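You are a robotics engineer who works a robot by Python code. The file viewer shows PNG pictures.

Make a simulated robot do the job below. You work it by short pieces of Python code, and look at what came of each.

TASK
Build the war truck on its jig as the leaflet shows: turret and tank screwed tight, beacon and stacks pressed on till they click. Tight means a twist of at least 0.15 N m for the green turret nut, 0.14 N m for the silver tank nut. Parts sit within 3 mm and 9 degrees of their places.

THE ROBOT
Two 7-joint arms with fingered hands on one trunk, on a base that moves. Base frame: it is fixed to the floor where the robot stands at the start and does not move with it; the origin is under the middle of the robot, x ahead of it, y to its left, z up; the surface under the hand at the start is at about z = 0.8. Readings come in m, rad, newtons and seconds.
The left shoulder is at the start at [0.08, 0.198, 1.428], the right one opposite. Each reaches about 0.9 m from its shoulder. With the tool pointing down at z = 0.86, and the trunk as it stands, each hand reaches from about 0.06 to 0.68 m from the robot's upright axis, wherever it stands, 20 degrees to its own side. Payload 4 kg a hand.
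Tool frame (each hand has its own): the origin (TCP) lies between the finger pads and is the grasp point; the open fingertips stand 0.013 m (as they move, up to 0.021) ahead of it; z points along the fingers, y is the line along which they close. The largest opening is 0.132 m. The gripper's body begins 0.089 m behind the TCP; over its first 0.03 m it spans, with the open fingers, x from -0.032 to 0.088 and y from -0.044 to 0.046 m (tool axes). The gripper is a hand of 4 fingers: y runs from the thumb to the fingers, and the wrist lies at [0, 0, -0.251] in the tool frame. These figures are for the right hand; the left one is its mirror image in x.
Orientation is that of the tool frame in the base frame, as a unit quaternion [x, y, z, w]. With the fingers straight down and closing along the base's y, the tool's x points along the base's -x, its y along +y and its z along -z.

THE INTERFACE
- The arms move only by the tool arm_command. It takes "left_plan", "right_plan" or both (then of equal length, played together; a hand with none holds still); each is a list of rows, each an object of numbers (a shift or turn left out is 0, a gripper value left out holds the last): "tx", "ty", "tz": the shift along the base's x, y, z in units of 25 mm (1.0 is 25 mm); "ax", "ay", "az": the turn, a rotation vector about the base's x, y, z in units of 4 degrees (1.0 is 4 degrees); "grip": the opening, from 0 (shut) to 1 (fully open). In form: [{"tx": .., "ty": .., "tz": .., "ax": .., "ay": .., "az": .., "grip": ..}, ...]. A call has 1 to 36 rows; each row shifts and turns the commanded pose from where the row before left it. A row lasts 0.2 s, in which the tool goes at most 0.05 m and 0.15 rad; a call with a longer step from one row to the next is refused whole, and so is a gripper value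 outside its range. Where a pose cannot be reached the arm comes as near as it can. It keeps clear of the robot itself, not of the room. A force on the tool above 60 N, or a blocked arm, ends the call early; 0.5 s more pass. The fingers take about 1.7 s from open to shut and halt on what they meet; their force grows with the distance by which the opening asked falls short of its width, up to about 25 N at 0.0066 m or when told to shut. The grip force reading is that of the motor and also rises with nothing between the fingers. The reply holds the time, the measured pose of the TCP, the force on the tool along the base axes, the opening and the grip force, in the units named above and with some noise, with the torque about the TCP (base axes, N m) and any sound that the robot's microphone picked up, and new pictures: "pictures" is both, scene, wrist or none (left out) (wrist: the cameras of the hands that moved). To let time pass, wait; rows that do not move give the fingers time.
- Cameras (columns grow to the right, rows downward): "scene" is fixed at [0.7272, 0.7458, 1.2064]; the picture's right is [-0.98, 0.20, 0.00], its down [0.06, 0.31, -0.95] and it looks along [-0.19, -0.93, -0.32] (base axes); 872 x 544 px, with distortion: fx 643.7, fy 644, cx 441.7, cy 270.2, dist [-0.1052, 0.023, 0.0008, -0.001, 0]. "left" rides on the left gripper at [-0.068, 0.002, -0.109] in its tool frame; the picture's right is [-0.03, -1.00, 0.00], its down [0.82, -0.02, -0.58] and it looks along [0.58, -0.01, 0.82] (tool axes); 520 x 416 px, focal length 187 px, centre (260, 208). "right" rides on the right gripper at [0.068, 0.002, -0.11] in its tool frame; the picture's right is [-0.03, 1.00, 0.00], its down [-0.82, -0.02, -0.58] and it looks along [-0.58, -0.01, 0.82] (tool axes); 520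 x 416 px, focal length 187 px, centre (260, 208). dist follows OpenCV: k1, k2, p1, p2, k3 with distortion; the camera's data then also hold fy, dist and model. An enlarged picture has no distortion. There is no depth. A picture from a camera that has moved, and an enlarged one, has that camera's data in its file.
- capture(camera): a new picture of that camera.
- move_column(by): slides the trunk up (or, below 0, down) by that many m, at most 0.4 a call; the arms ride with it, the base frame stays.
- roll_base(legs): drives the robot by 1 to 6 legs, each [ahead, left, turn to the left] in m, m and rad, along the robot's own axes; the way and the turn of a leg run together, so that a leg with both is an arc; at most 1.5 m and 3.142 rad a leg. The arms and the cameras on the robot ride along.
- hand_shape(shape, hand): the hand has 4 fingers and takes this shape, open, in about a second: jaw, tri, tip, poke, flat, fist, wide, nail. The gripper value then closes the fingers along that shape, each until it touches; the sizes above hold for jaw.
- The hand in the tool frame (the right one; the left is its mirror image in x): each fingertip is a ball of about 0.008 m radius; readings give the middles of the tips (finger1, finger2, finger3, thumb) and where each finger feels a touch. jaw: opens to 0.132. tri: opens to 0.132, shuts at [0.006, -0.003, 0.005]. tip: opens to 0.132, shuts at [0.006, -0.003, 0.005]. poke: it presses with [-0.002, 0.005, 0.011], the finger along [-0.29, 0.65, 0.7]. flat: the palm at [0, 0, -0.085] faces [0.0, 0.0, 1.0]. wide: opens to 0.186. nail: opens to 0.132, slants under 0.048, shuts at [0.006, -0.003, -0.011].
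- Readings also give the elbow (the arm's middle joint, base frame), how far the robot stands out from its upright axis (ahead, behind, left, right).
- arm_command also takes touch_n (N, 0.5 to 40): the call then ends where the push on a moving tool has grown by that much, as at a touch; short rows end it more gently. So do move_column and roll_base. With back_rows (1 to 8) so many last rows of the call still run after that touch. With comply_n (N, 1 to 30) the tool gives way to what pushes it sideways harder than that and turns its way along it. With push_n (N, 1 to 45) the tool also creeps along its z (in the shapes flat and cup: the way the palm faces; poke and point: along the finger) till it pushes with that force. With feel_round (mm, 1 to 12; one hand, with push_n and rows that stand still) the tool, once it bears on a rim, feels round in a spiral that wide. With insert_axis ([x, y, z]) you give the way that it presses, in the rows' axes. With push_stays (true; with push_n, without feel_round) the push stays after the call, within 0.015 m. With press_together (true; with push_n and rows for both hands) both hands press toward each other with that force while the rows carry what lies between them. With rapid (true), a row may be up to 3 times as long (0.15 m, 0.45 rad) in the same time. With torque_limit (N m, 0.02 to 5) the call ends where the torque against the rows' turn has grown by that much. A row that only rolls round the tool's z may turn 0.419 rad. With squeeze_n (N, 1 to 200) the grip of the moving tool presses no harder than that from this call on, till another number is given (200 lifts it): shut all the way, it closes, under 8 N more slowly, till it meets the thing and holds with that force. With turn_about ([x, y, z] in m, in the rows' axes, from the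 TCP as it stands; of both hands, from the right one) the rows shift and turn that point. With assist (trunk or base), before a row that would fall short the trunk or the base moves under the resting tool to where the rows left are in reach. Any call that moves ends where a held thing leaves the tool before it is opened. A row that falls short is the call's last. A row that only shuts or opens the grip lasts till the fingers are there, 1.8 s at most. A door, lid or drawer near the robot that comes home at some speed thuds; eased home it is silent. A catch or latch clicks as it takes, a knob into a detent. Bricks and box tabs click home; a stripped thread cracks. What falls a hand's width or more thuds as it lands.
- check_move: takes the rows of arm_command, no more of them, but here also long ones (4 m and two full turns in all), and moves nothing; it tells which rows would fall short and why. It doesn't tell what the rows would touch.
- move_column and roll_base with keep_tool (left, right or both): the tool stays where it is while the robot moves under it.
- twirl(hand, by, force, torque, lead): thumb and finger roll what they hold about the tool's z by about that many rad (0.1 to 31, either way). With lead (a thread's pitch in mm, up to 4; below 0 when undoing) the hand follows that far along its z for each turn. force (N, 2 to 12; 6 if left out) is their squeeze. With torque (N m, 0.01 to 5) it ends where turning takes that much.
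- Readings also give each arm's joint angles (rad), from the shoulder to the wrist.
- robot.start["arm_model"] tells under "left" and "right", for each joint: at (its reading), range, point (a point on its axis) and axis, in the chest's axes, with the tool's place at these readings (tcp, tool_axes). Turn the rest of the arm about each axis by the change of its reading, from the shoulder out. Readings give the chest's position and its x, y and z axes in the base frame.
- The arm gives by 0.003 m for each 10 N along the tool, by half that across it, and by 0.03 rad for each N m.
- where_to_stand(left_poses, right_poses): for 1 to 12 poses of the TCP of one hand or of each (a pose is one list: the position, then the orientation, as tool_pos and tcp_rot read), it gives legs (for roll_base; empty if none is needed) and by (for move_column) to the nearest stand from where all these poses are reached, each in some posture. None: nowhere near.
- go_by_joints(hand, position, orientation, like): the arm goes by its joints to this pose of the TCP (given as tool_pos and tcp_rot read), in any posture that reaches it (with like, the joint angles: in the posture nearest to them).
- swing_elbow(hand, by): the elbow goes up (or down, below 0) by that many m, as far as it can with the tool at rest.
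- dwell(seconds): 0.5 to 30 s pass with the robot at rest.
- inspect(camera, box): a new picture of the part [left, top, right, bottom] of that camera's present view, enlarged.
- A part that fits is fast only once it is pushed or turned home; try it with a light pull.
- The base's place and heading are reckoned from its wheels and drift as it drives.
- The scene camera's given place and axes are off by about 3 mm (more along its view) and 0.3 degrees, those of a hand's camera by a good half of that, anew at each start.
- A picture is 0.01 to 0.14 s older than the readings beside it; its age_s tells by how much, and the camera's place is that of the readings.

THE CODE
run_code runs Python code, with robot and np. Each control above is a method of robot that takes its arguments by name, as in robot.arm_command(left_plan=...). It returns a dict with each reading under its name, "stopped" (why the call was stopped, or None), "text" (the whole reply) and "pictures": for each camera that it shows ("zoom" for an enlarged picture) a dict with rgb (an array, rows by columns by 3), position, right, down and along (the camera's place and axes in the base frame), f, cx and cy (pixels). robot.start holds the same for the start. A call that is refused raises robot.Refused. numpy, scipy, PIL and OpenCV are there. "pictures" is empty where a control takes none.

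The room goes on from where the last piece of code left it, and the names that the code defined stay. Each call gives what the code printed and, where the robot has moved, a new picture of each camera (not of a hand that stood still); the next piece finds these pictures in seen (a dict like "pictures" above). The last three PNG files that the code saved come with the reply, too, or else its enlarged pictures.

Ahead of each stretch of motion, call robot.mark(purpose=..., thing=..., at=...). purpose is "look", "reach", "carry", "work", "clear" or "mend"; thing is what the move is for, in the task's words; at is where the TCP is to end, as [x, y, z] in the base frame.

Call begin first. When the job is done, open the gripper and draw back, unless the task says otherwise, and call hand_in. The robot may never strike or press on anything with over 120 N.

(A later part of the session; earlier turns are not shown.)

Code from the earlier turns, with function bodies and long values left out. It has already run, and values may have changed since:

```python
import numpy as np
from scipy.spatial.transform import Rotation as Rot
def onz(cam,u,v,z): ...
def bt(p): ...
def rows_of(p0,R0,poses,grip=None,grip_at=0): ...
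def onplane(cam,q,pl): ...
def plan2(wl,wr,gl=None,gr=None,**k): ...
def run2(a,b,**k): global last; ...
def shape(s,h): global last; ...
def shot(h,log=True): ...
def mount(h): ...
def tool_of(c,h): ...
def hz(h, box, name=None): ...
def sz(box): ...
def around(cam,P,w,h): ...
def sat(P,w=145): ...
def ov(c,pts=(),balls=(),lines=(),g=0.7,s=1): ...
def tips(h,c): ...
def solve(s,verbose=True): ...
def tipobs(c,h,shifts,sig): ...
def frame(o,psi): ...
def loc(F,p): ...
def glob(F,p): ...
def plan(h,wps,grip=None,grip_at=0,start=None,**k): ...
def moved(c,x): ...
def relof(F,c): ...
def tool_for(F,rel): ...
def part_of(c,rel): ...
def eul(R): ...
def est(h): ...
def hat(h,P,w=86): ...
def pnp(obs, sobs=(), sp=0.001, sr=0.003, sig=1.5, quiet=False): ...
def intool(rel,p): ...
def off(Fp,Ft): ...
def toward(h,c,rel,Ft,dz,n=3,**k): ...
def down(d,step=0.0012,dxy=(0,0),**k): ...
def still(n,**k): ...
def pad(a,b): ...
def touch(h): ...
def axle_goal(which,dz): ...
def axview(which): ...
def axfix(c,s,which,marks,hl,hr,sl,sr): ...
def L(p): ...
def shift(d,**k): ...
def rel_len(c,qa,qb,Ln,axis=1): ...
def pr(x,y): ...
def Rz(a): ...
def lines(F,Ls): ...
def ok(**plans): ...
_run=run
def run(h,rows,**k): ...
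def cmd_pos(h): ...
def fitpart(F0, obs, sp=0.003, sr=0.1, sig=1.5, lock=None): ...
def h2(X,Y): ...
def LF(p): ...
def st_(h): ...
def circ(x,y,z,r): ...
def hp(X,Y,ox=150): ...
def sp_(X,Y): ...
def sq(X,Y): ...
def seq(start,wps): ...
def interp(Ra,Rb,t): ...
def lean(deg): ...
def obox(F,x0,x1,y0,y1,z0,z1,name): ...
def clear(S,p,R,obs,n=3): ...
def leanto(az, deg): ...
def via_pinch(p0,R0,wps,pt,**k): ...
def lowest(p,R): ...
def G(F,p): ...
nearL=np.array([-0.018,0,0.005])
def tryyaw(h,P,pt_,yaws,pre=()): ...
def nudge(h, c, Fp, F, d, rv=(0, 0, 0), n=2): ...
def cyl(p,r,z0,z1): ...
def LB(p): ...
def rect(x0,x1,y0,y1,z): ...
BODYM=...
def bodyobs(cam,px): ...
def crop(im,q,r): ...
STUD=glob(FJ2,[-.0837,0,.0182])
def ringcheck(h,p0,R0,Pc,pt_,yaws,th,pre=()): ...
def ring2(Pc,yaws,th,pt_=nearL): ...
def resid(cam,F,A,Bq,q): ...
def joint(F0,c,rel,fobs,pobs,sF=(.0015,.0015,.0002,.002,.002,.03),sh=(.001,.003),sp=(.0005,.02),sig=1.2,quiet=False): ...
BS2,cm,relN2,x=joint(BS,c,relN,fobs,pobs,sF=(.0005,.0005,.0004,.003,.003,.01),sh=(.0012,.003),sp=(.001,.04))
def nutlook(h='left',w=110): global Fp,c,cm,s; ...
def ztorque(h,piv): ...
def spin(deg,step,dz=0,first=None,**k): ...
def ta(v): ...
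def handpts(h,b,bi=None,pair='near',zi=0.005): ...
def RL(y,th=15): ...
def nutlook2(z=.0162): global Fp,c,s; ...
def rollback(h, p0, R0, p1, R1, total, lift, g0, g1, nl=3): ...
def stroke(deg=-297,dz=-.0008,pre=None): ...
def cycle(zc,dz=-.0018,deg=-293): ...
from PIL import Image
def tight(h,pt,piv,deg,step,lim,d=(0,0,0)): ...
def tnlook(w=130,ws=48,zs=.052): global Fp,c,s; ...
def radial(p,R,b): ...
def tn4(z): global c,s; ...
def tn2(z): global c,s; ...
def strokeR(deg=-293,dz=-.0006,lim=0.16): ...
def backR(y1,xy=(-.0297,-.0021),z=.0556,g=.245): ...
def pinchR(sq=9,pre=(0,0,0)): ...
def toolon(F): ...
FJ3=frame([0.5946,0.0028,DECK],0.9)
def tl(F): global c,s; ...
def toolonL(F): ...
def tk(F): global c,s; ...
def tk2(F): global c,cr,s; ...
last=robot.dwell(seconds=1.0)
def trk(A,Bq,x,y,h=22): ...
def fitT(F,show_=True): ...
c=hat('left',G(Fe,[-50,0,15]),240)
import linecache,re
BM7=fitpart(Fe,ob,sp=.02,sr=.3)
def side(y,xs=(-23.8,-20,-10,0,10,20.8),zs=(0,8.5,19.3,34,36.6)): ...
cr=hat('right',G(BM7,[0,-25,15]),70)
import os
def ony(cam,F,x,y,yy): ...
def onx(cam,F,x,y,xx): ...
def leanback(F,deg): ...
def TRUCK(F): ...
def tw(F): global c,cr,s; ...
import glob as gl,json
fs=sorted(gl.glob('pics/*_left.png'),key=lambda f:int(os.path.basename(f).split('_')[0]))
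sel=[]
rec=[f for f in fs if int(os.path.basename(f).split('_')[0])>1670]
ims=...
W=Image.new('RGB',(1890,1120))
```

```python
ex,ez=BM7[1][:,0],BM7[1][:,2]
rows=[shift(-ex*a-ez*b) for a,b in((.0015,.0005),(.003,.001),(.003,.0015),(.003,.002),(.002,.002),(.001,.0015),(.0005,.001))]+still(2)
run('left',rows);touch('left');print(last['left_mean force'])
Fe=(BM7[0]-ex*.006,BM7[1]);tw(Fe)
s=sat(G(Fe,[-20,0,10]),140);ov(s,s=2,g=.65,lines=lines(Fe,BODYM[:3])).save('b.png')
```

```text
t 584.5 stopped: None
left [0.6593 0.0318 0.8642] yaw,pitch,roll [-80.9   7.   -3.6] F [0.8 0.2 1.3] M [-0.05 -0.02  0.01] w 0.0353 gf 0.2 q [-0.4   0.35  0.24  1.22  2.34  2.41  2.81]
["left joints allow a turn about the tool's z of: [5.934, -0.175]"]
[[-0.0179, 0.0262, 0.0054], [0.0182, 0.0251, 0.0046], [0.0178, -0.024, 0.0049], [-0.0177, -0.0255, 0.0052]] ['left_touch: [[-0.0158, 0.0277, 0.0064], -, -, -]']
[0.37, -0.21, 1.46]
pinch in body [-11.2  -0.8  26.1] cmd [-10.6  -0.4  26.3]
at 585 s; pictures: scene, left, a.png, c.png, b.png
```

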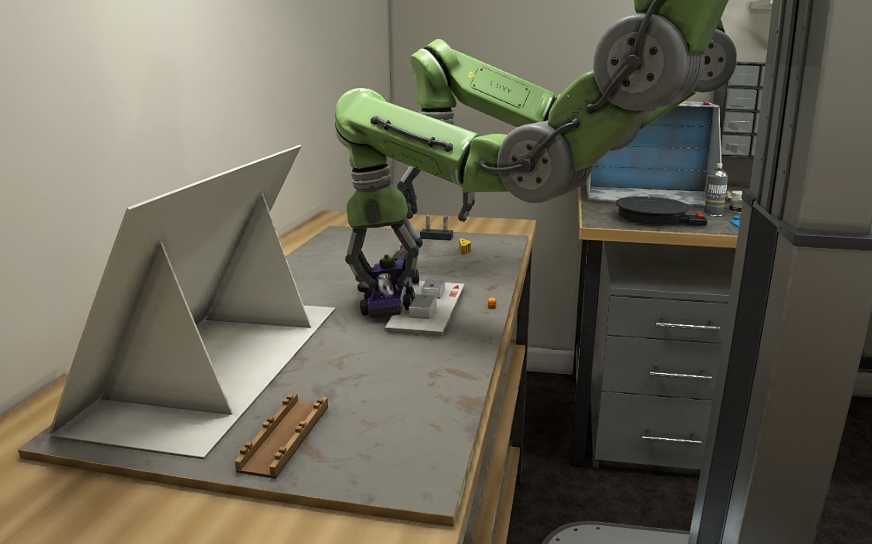

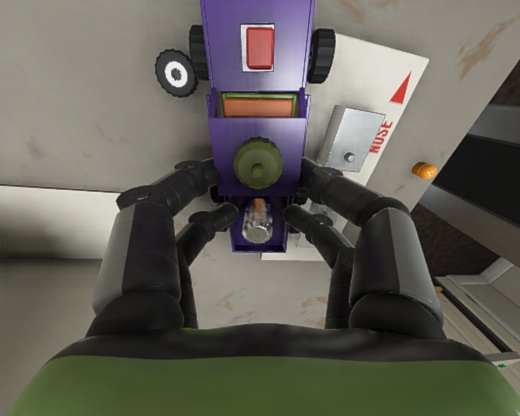

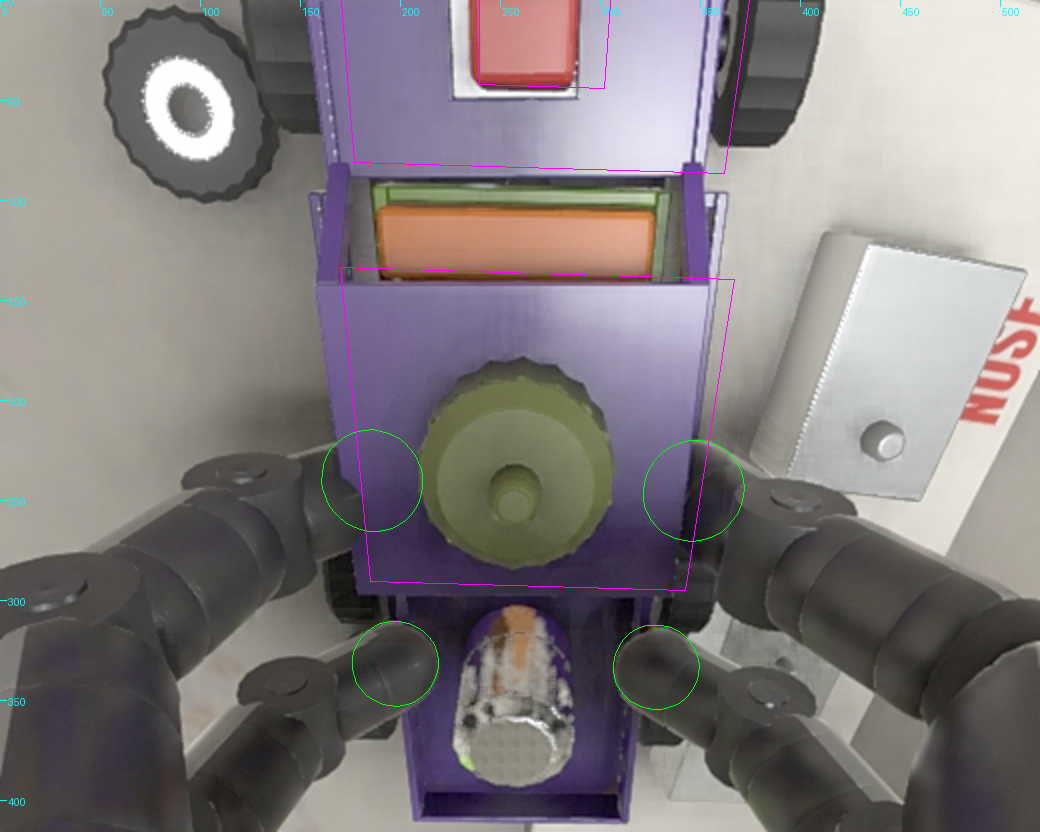

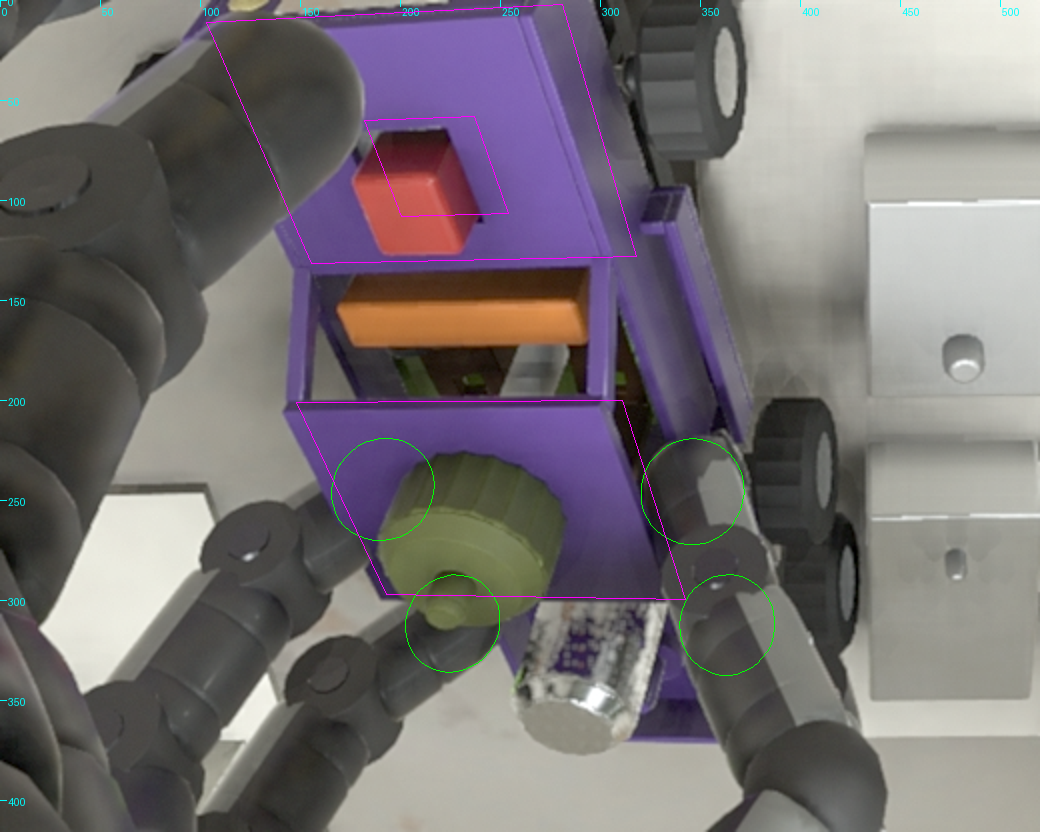

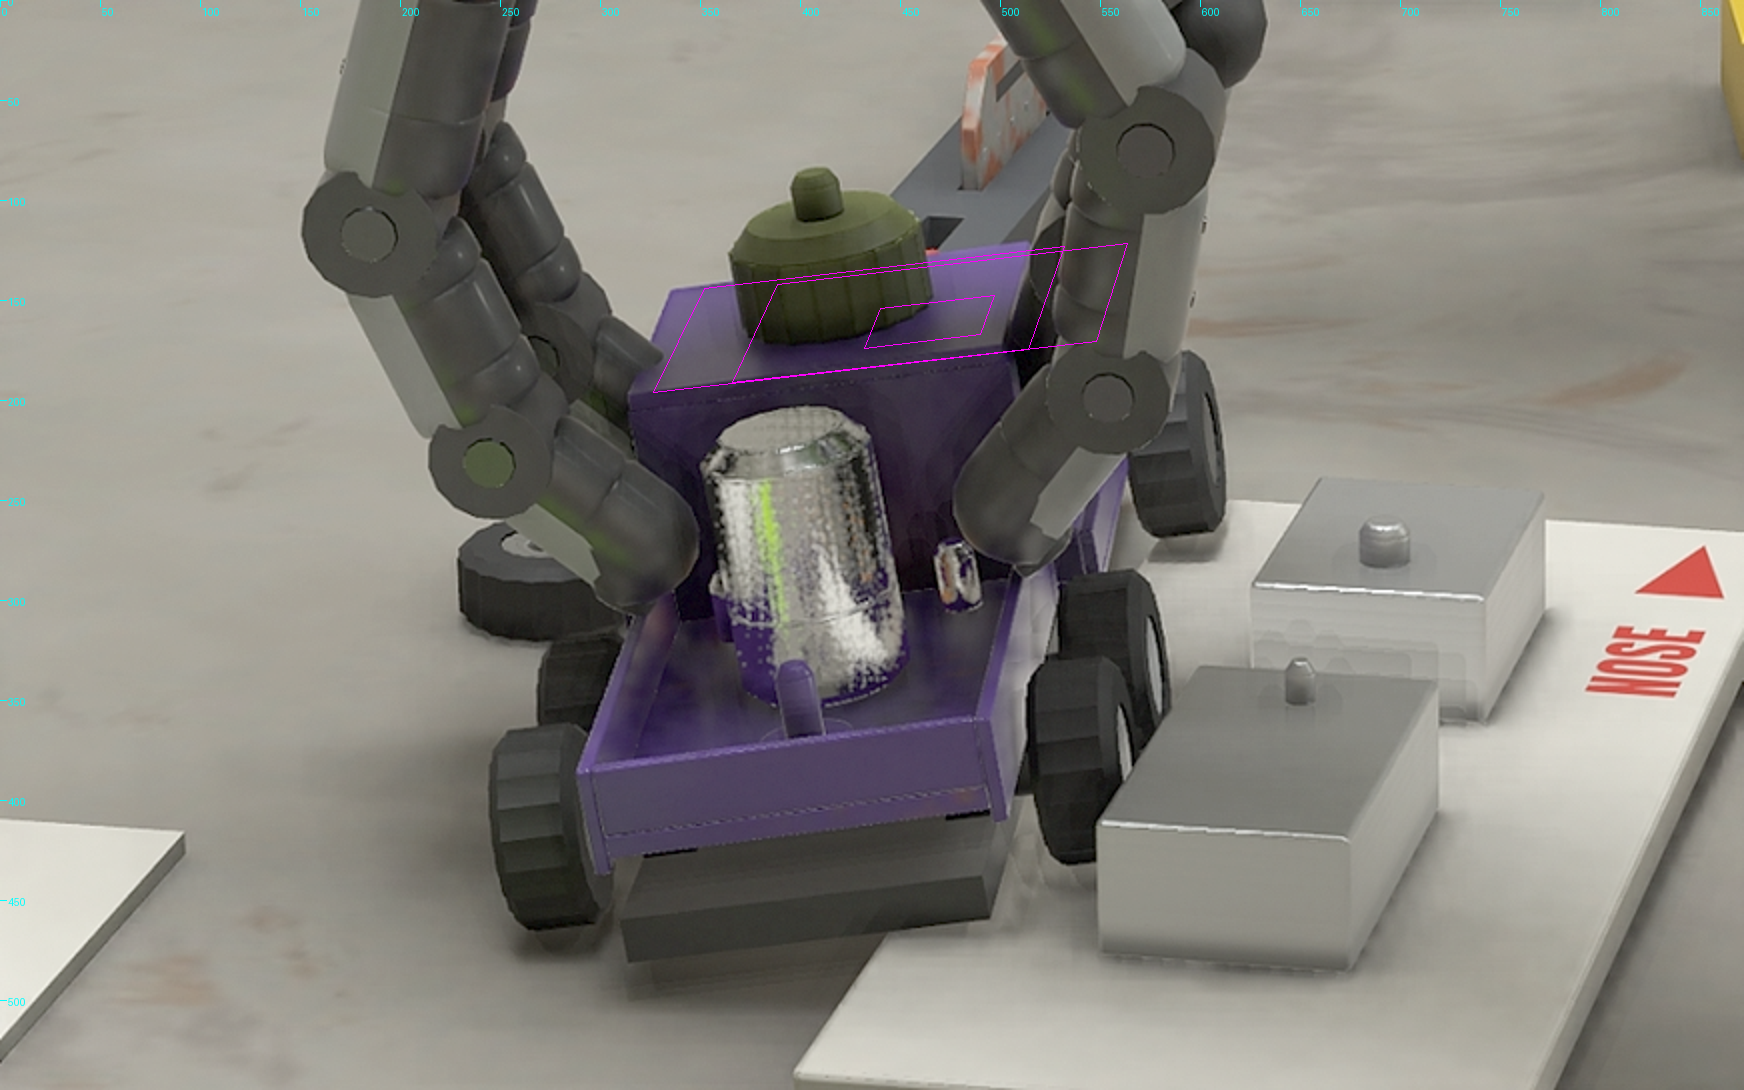

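```python
ob=[(c,(20.8,24.9,36.6),None,(158,142.5)),(c,(20.8,-24.9,36.6),None,(353.5,143.5)),(c,(-23.8,24.9,36.6),None,(178.5,297.5)),(c,(-23.8,-24.9,36.6),None,(337,298)),(c,(41,8.2,19.3),None,(226.5,49)),(c,(41,-8.2,19.3),None,(289,49.5)),(c,(-100,25.5,13),None,(206.5,411)),(c,(-100,-25.5,13),None,(315,412)),
(s,(-23.8,24.9,36.6),None,(314,197.5)),(s,(20.8,24.9,36.6),None,(336,145.5)),(s,(20.8,-24.9,36.6),None,(514,121.5)),(s,(-100,25.5,13),None,(288.5,386)),(s,(-100,-25.5,13),None,(495,358)),
(cr,(20.8,24.9,36.6),None,(142,207)),(cr,(20.8,-24.9,36.6),None,(301,203)),(cr,(-23.8,24.9,36.6),None,(190,300)),(cr,(76.6,-25.5,19.3),None,(264,6)),(cr,(30,-31.3,8.5),None,(339,114))]
BM8=fitpart(Fe,ob,sp=.02,sr=.3);off(BM8,BM7);print(BM8,np.degrees(Rot.from_matrix(FJ3[1].T@BM8[1]).as_rotvec()))
for t in tips('left',c): print((loc(BM8,t)*1000).round(1))
Fc=fitpart(BM8,ob[:8],sp=.003,sr=.004)
for t in tips('left',c): print('by hand cam',(loc(Fc,t)*1000).round(1))
print(np.degrees(Rot.from_matrix(toolonL(Fc).T@c['tR']).as_rotvec()))
print('spare',onz(c,189/2,108/2,.823))
Image.fromarray(np.zeros((8,8,3),np.uint8)).save('t.png')
```

```text
fit res [-0.5 -0.5  0.9 -0.6 -0.2 -0.9 -1.6  0.6 -0.3  0.2 -0.4 -0.3 -0.2  1.7 -2.3  2.7  2.8  0.4  2.7  1.2  5.   0.5  2.   0.1  0.5  1.  -2.8 -0.6 -1.7
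  1.7 -2.1  2.   1.2  1.6 -3.1 -1.5]
part vs place: mm [-7.42  2.36  0.74] deg [-0.82  0.16  1.34]
(array([0.6624, 0.0045, 0.8342]), array([[ 0.1744,  0.9734,  0.1487],
       [-0.9846,  0.1743,  0.0137],
       [-0.0125, -0.1488,  0.9888]])) [-8.5949  0.0322  9.1788]
[-9.4 22.9 25.4]
[-45.5  22.7  24.3]
[-46.3 -26.4  23.1]
[-10.9 -28.8  24.6]
fit res [ 0.2 -0.1  0.9 -0.6  0.7 -1.2 -1.3 -0.   0.   0.6 -0.3 -0.1  0.6  0.8 -1.8  1.7]
by hand cam [-9.3 23.  25.9]
by hand cam [-45.4  22.9  24.9]
by hand cam [-46.3 -26.2  23.6]
by hand cam [-10.9 -28.6  25.1]
[-1.0566 -2.8322  1.5681]
spare [ 0.72  -0.027  0.823]
at 585 s; pictures: t.png
```

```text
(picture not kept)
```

```python
p0,R0=st_('left');R1=Rot.from_rotvec(BM8[1]@np.radians([-.8,0,1.4])).as_matrix()@R0
pp=p0+R0@nearL
ps=via_pinch(p0,R0,[(pp+BM8[1]@[.001,.0022,.0012],R1),(pp+BM8[1]@[.0088,.0028,.0016],R1)],nearL,n=5,rad=.001)
rows=rows_of(p0,R0,ps)
run('left',rows+still(1));touch('left')
Fe=BM8;tw(Fe)
```

```text
t 585.8 stopped: None
left [0.6623 0.025  0.8665] yaw,pitch,roll [-79.4   7.8  -3.8] F [-0.7  0.9 -0.2] M [ 0.04 -0.02  0.  ] w 0.0353 gf 0.2 q [-0.41  0.39  0.22  1.18  2.35  2.4   2.85]
["left joints allow a turn about the tool's z of: [6.109, -0.175]"]
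[[-0.0179, 0.0262, 0.0054], [0.0182, 0.0251, 0.0046], [0.0178, -0.024, 0.0049], [-0.0176, -0.0255, 0.0058]] ['left_touch: [[-0.0184, 0.0281, 0.0031], -, -, -]']
pinch in body [-2.5 -1.  27.4] cmd [-0.5 -0.4 27.2]
at 586 s; pictures: scene, left, a.png, b.png, c.png
```

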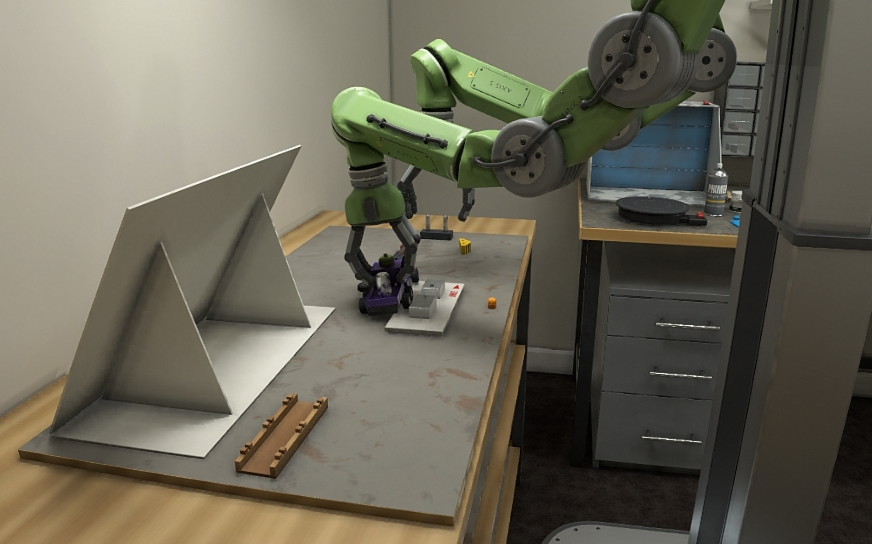

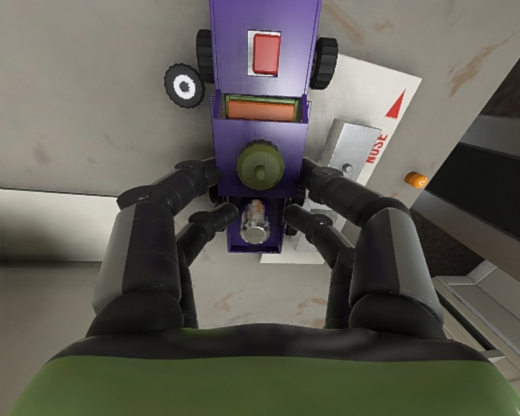

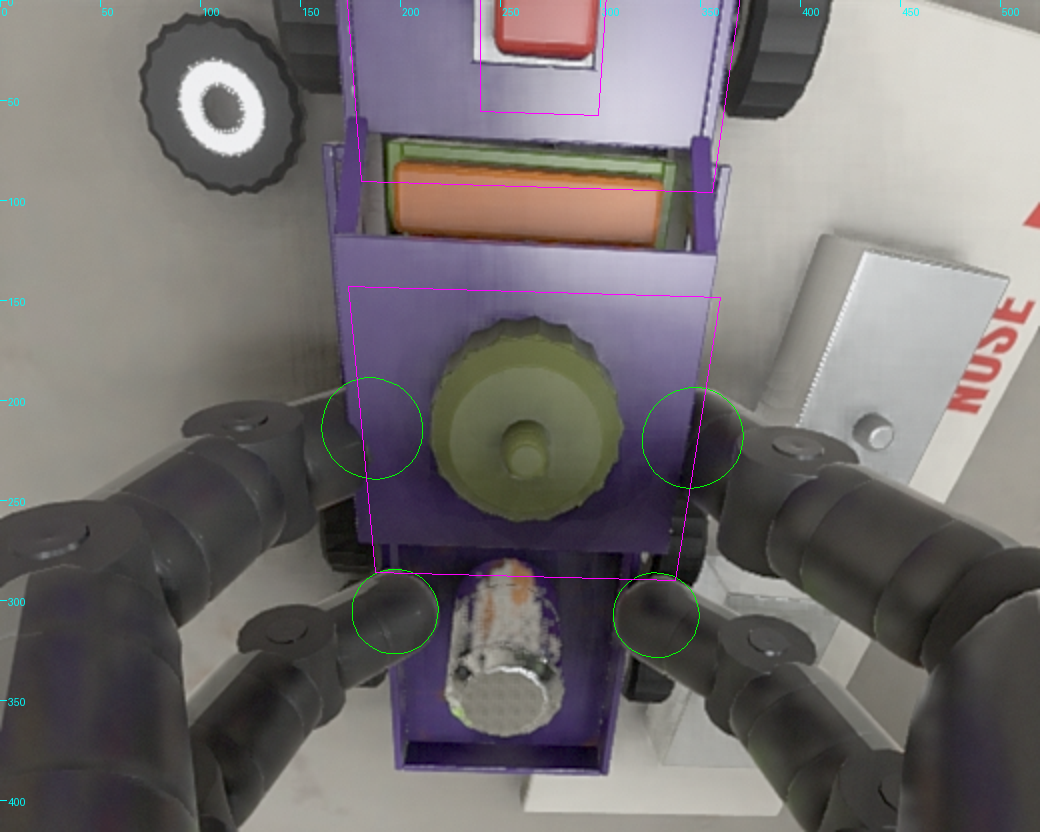

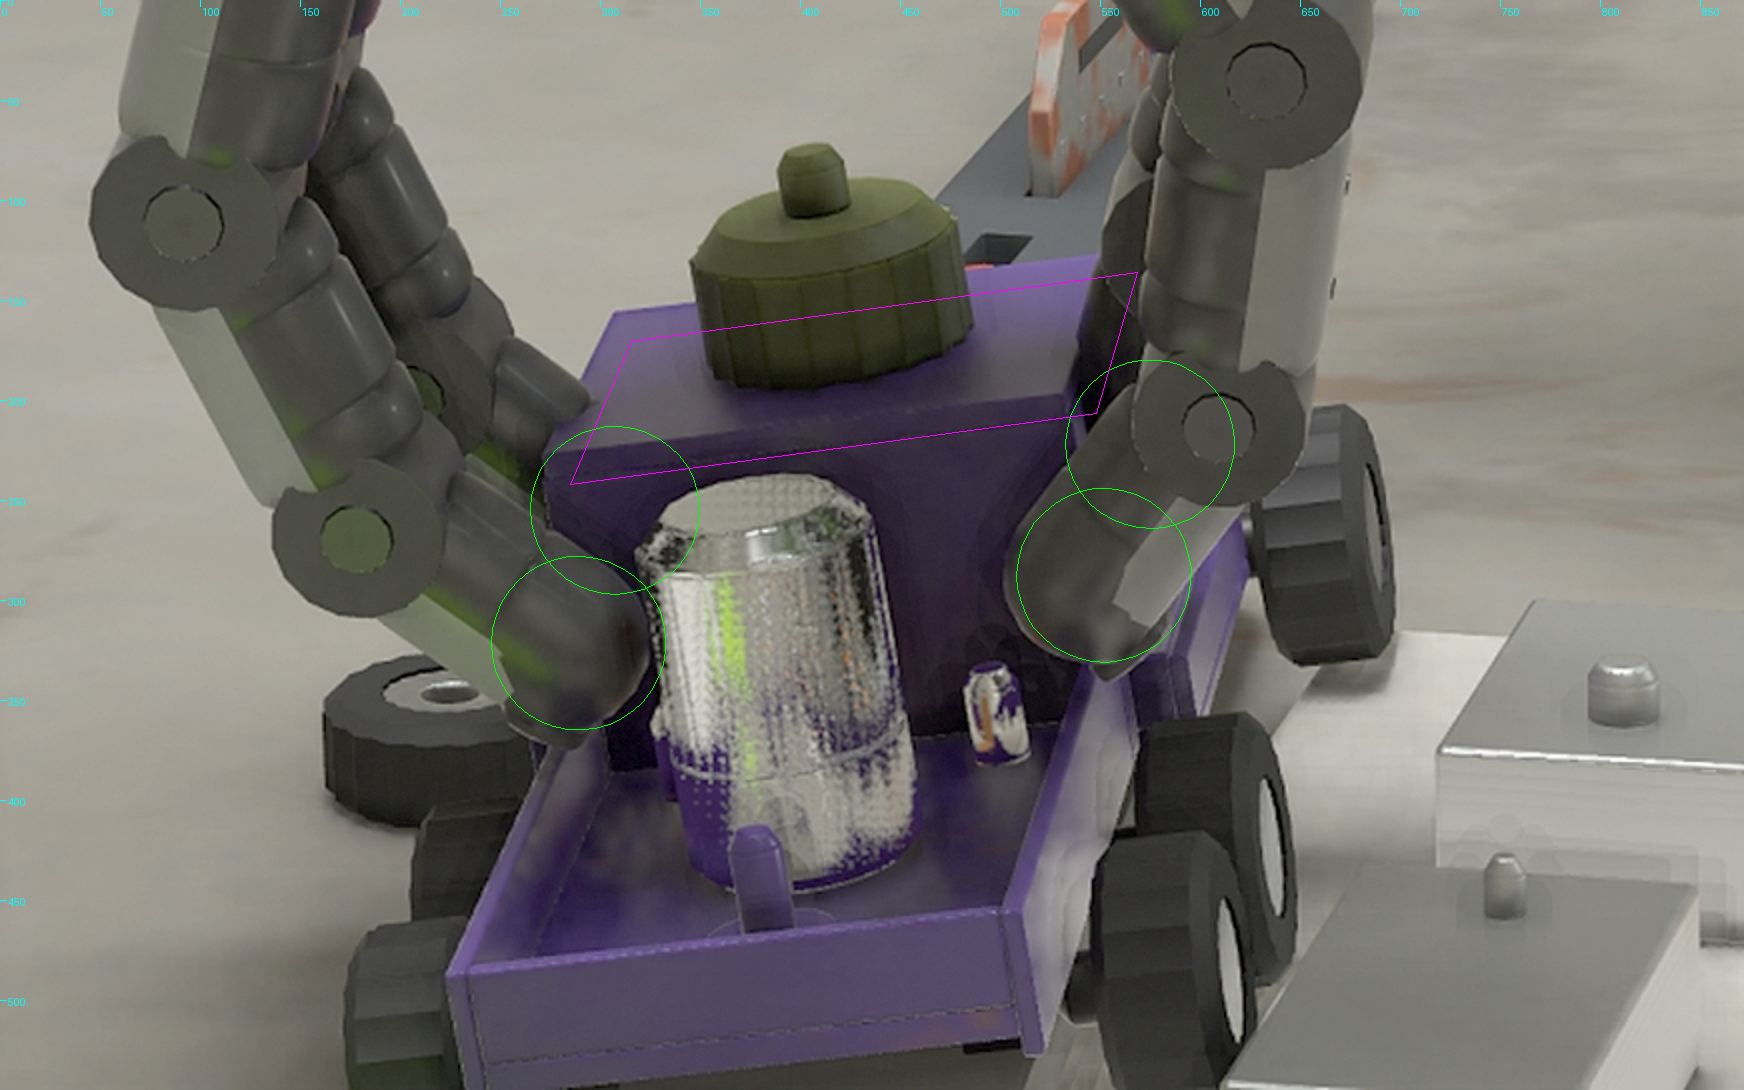

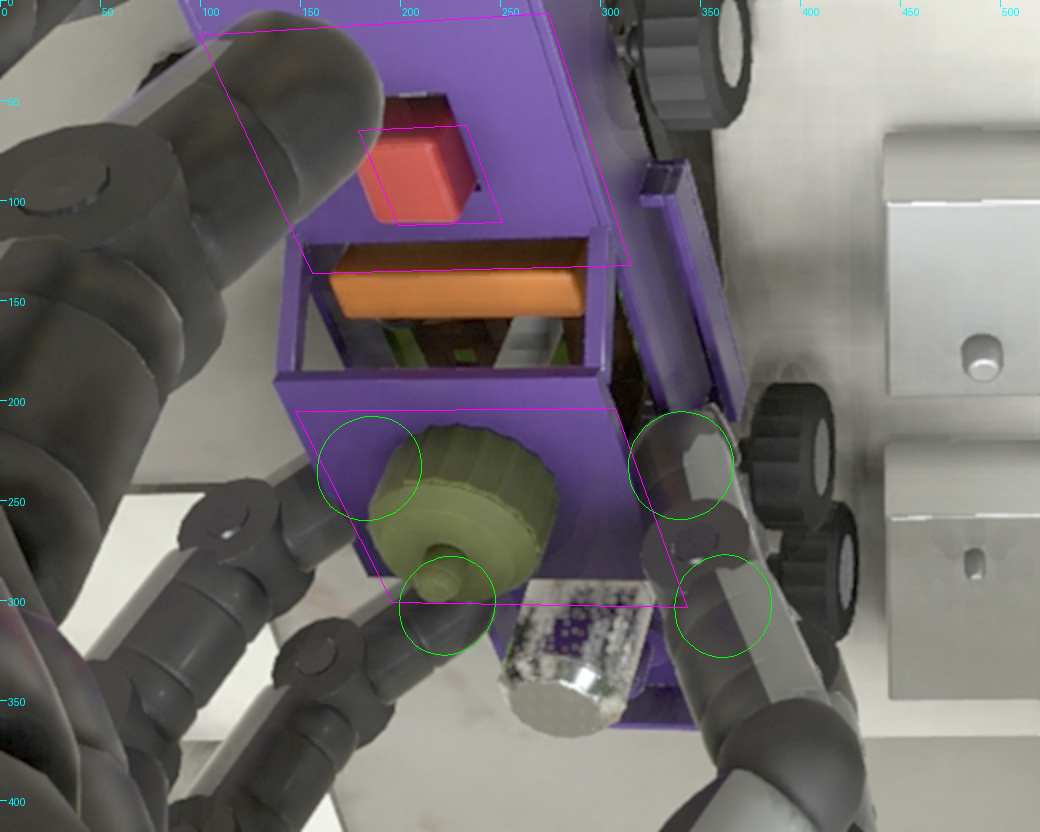

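```python
_run('left',[dict(grip=.24),{},{},{},{}],squeeze_n=5);touch('left');print(last['left_mean force'])
Fe=(G(BM8,[6,0,0]),BM8[1]);tw(Fe)
```

```text
t 587.3 stopped: None
left [0.6623 0.0252 0.866 ] yaw,pitch,roll [-79.4   7.8  -3.8] F [ 0.  0. -2.] M [-0.02  0.01  0.01] w 0.0332 gf 3.3 q [-0.41  0.39  0.22  1.18  2.35  2.4   2.85]
["left joints allow a turn about the tool's z of: [6.109, -0.175]"]
[[-0.0181, 0.025, 0.0045], [0.0177, 0.0217, 0.0035], [0.0186, -0.0192, 0.0039], [-0.0173, -0.0237, 0.0044]] ['left_touch: [[-0.0177, 0.028, 0.0006], -, -, [-0.019, -0.0221, -0.0029]]']
[0.17, 0.12, -0.85]
pinch in body [-8.7 -0.9 26.9] cmd [-6.3 -0.6 26.5]
at 587 s; pictures: scene, a.png, b.png, c.png
```

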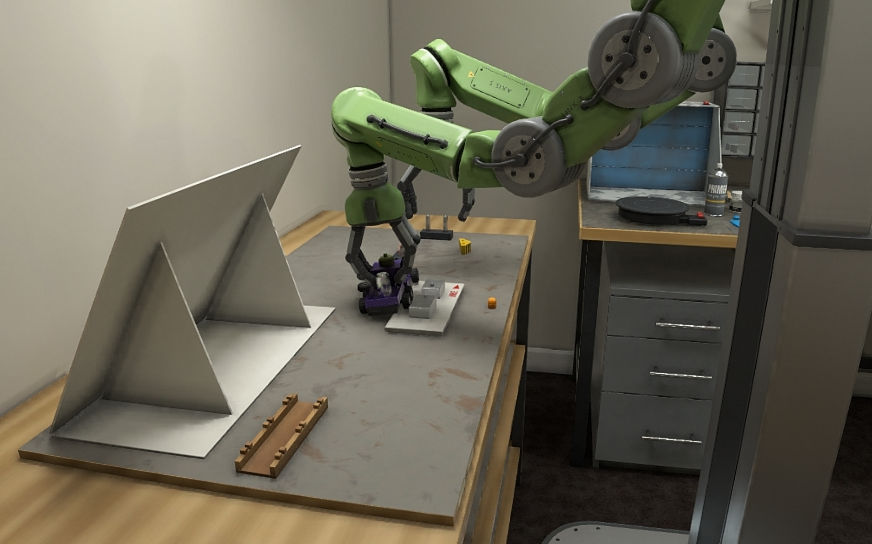

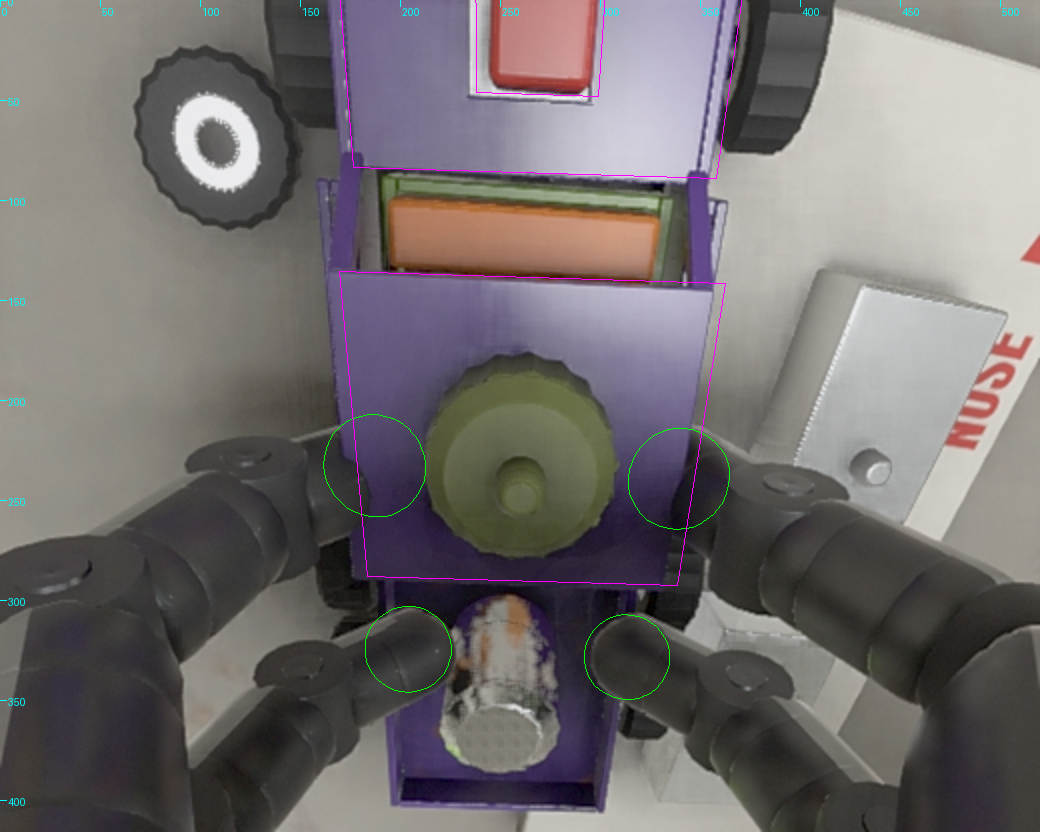

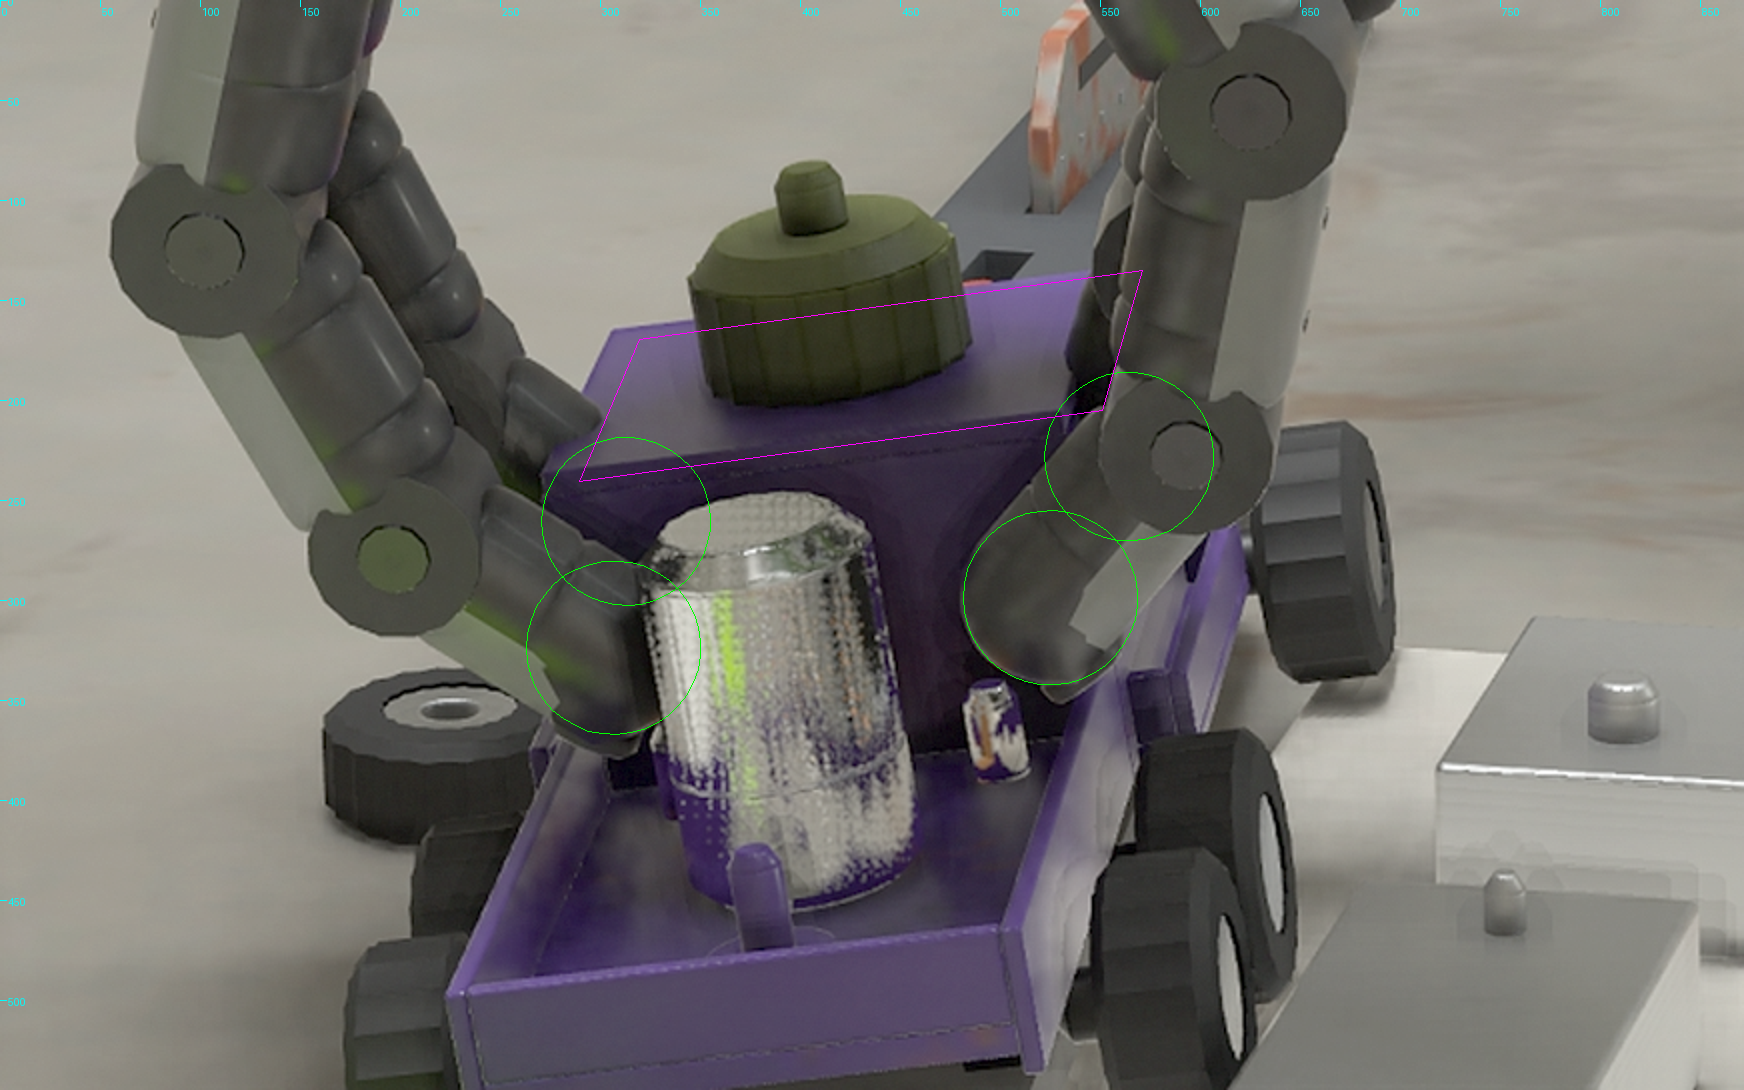

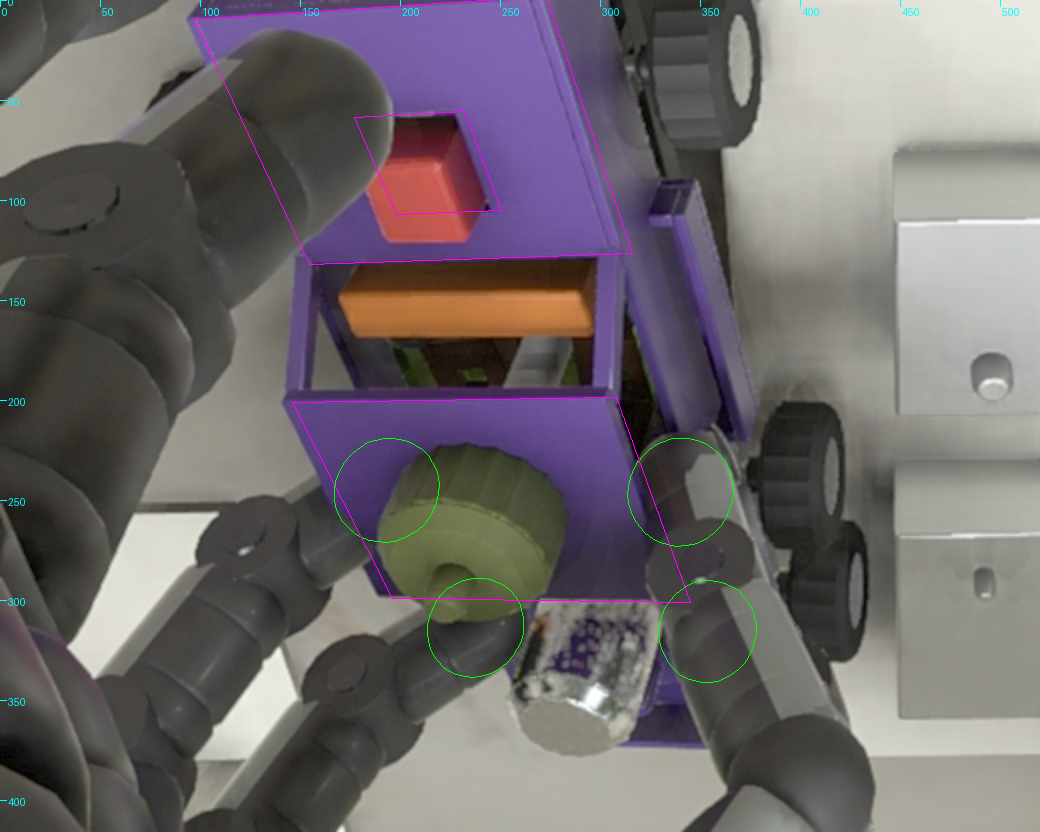

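```python
p0,R0=st_('left');pp=p0+R0@nearL
ex=BM8[1][:,0];Rr=lambda a:Rot.from_rotvec(ex*np.radians(a)).as_matrix()@R0
print(eul(Rr(8)),np.degrees(Rot.from_matrix(toolonL(FJ3).T@Rr(8)).as_rotvec()))
ps=via_pinch(p0,R0,[(pp+[-.002,0,.004],Rr(4.5)),(pp+[-.003,0,.009],Rr(8)),(pp+[-.003,0,.016],Rr(8))],nearL,n=9,rad=.002)
rows=rows_of(p0,R0,ps)+still(3)
run('left',rows,squeeze_n=8);touch('left');print(last['left_mean force'])
Fe=frame(G(BM8,[6,2,0])+[.003,0,.013],9);tw(Fe)
s=sat(G(Fe,[-20,0,10]),140);ov(s,s=2,g=.65,lines=lines(Fe,BODYM[:3])).save('b.png')
```

```text
[-79.88  -0.04  -2.34] [ 0.1851 -2.3395 -9.2208]
t 590.2 stopped: stopped in row 12 (left hand): the held thing left the tool; the commanded pose is now the measured one
left [0.659  0.0245 0.8818] yaw,pitch,roll [-79.8   0.2  -2.5] F [ 1.8 -0.9 -1.5] M [0.01 0.06 0.02] w 0.0325 gf 0.1 q [-0.46  0.26  0.28  1.35  2.28  2.39  2.88]
["left joints allow a turn about the tool's z of: [6.109, 0.0]", 'stopped in row 12 (left hand): the held thing left the tool; the commanded pose is now the measured one']
[[-0.0181, 0.025, 0.0045], [0.0177, 0.0226, 0.0052], [0.0177, -0.0227, 0.0042], [-0.0193, -0.0238, 0.0045]] ['left_touch: [[-0.0183, 0.0266, -0.0014], -, -, -]']
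[0.49, -0.36, -1.93]
pinch in body [-7.9 -4.6 30.6] cmd [-7.5 -5.  30.8]
at 593 s; pictures: scene, left, a.png, c.png, b.png
```

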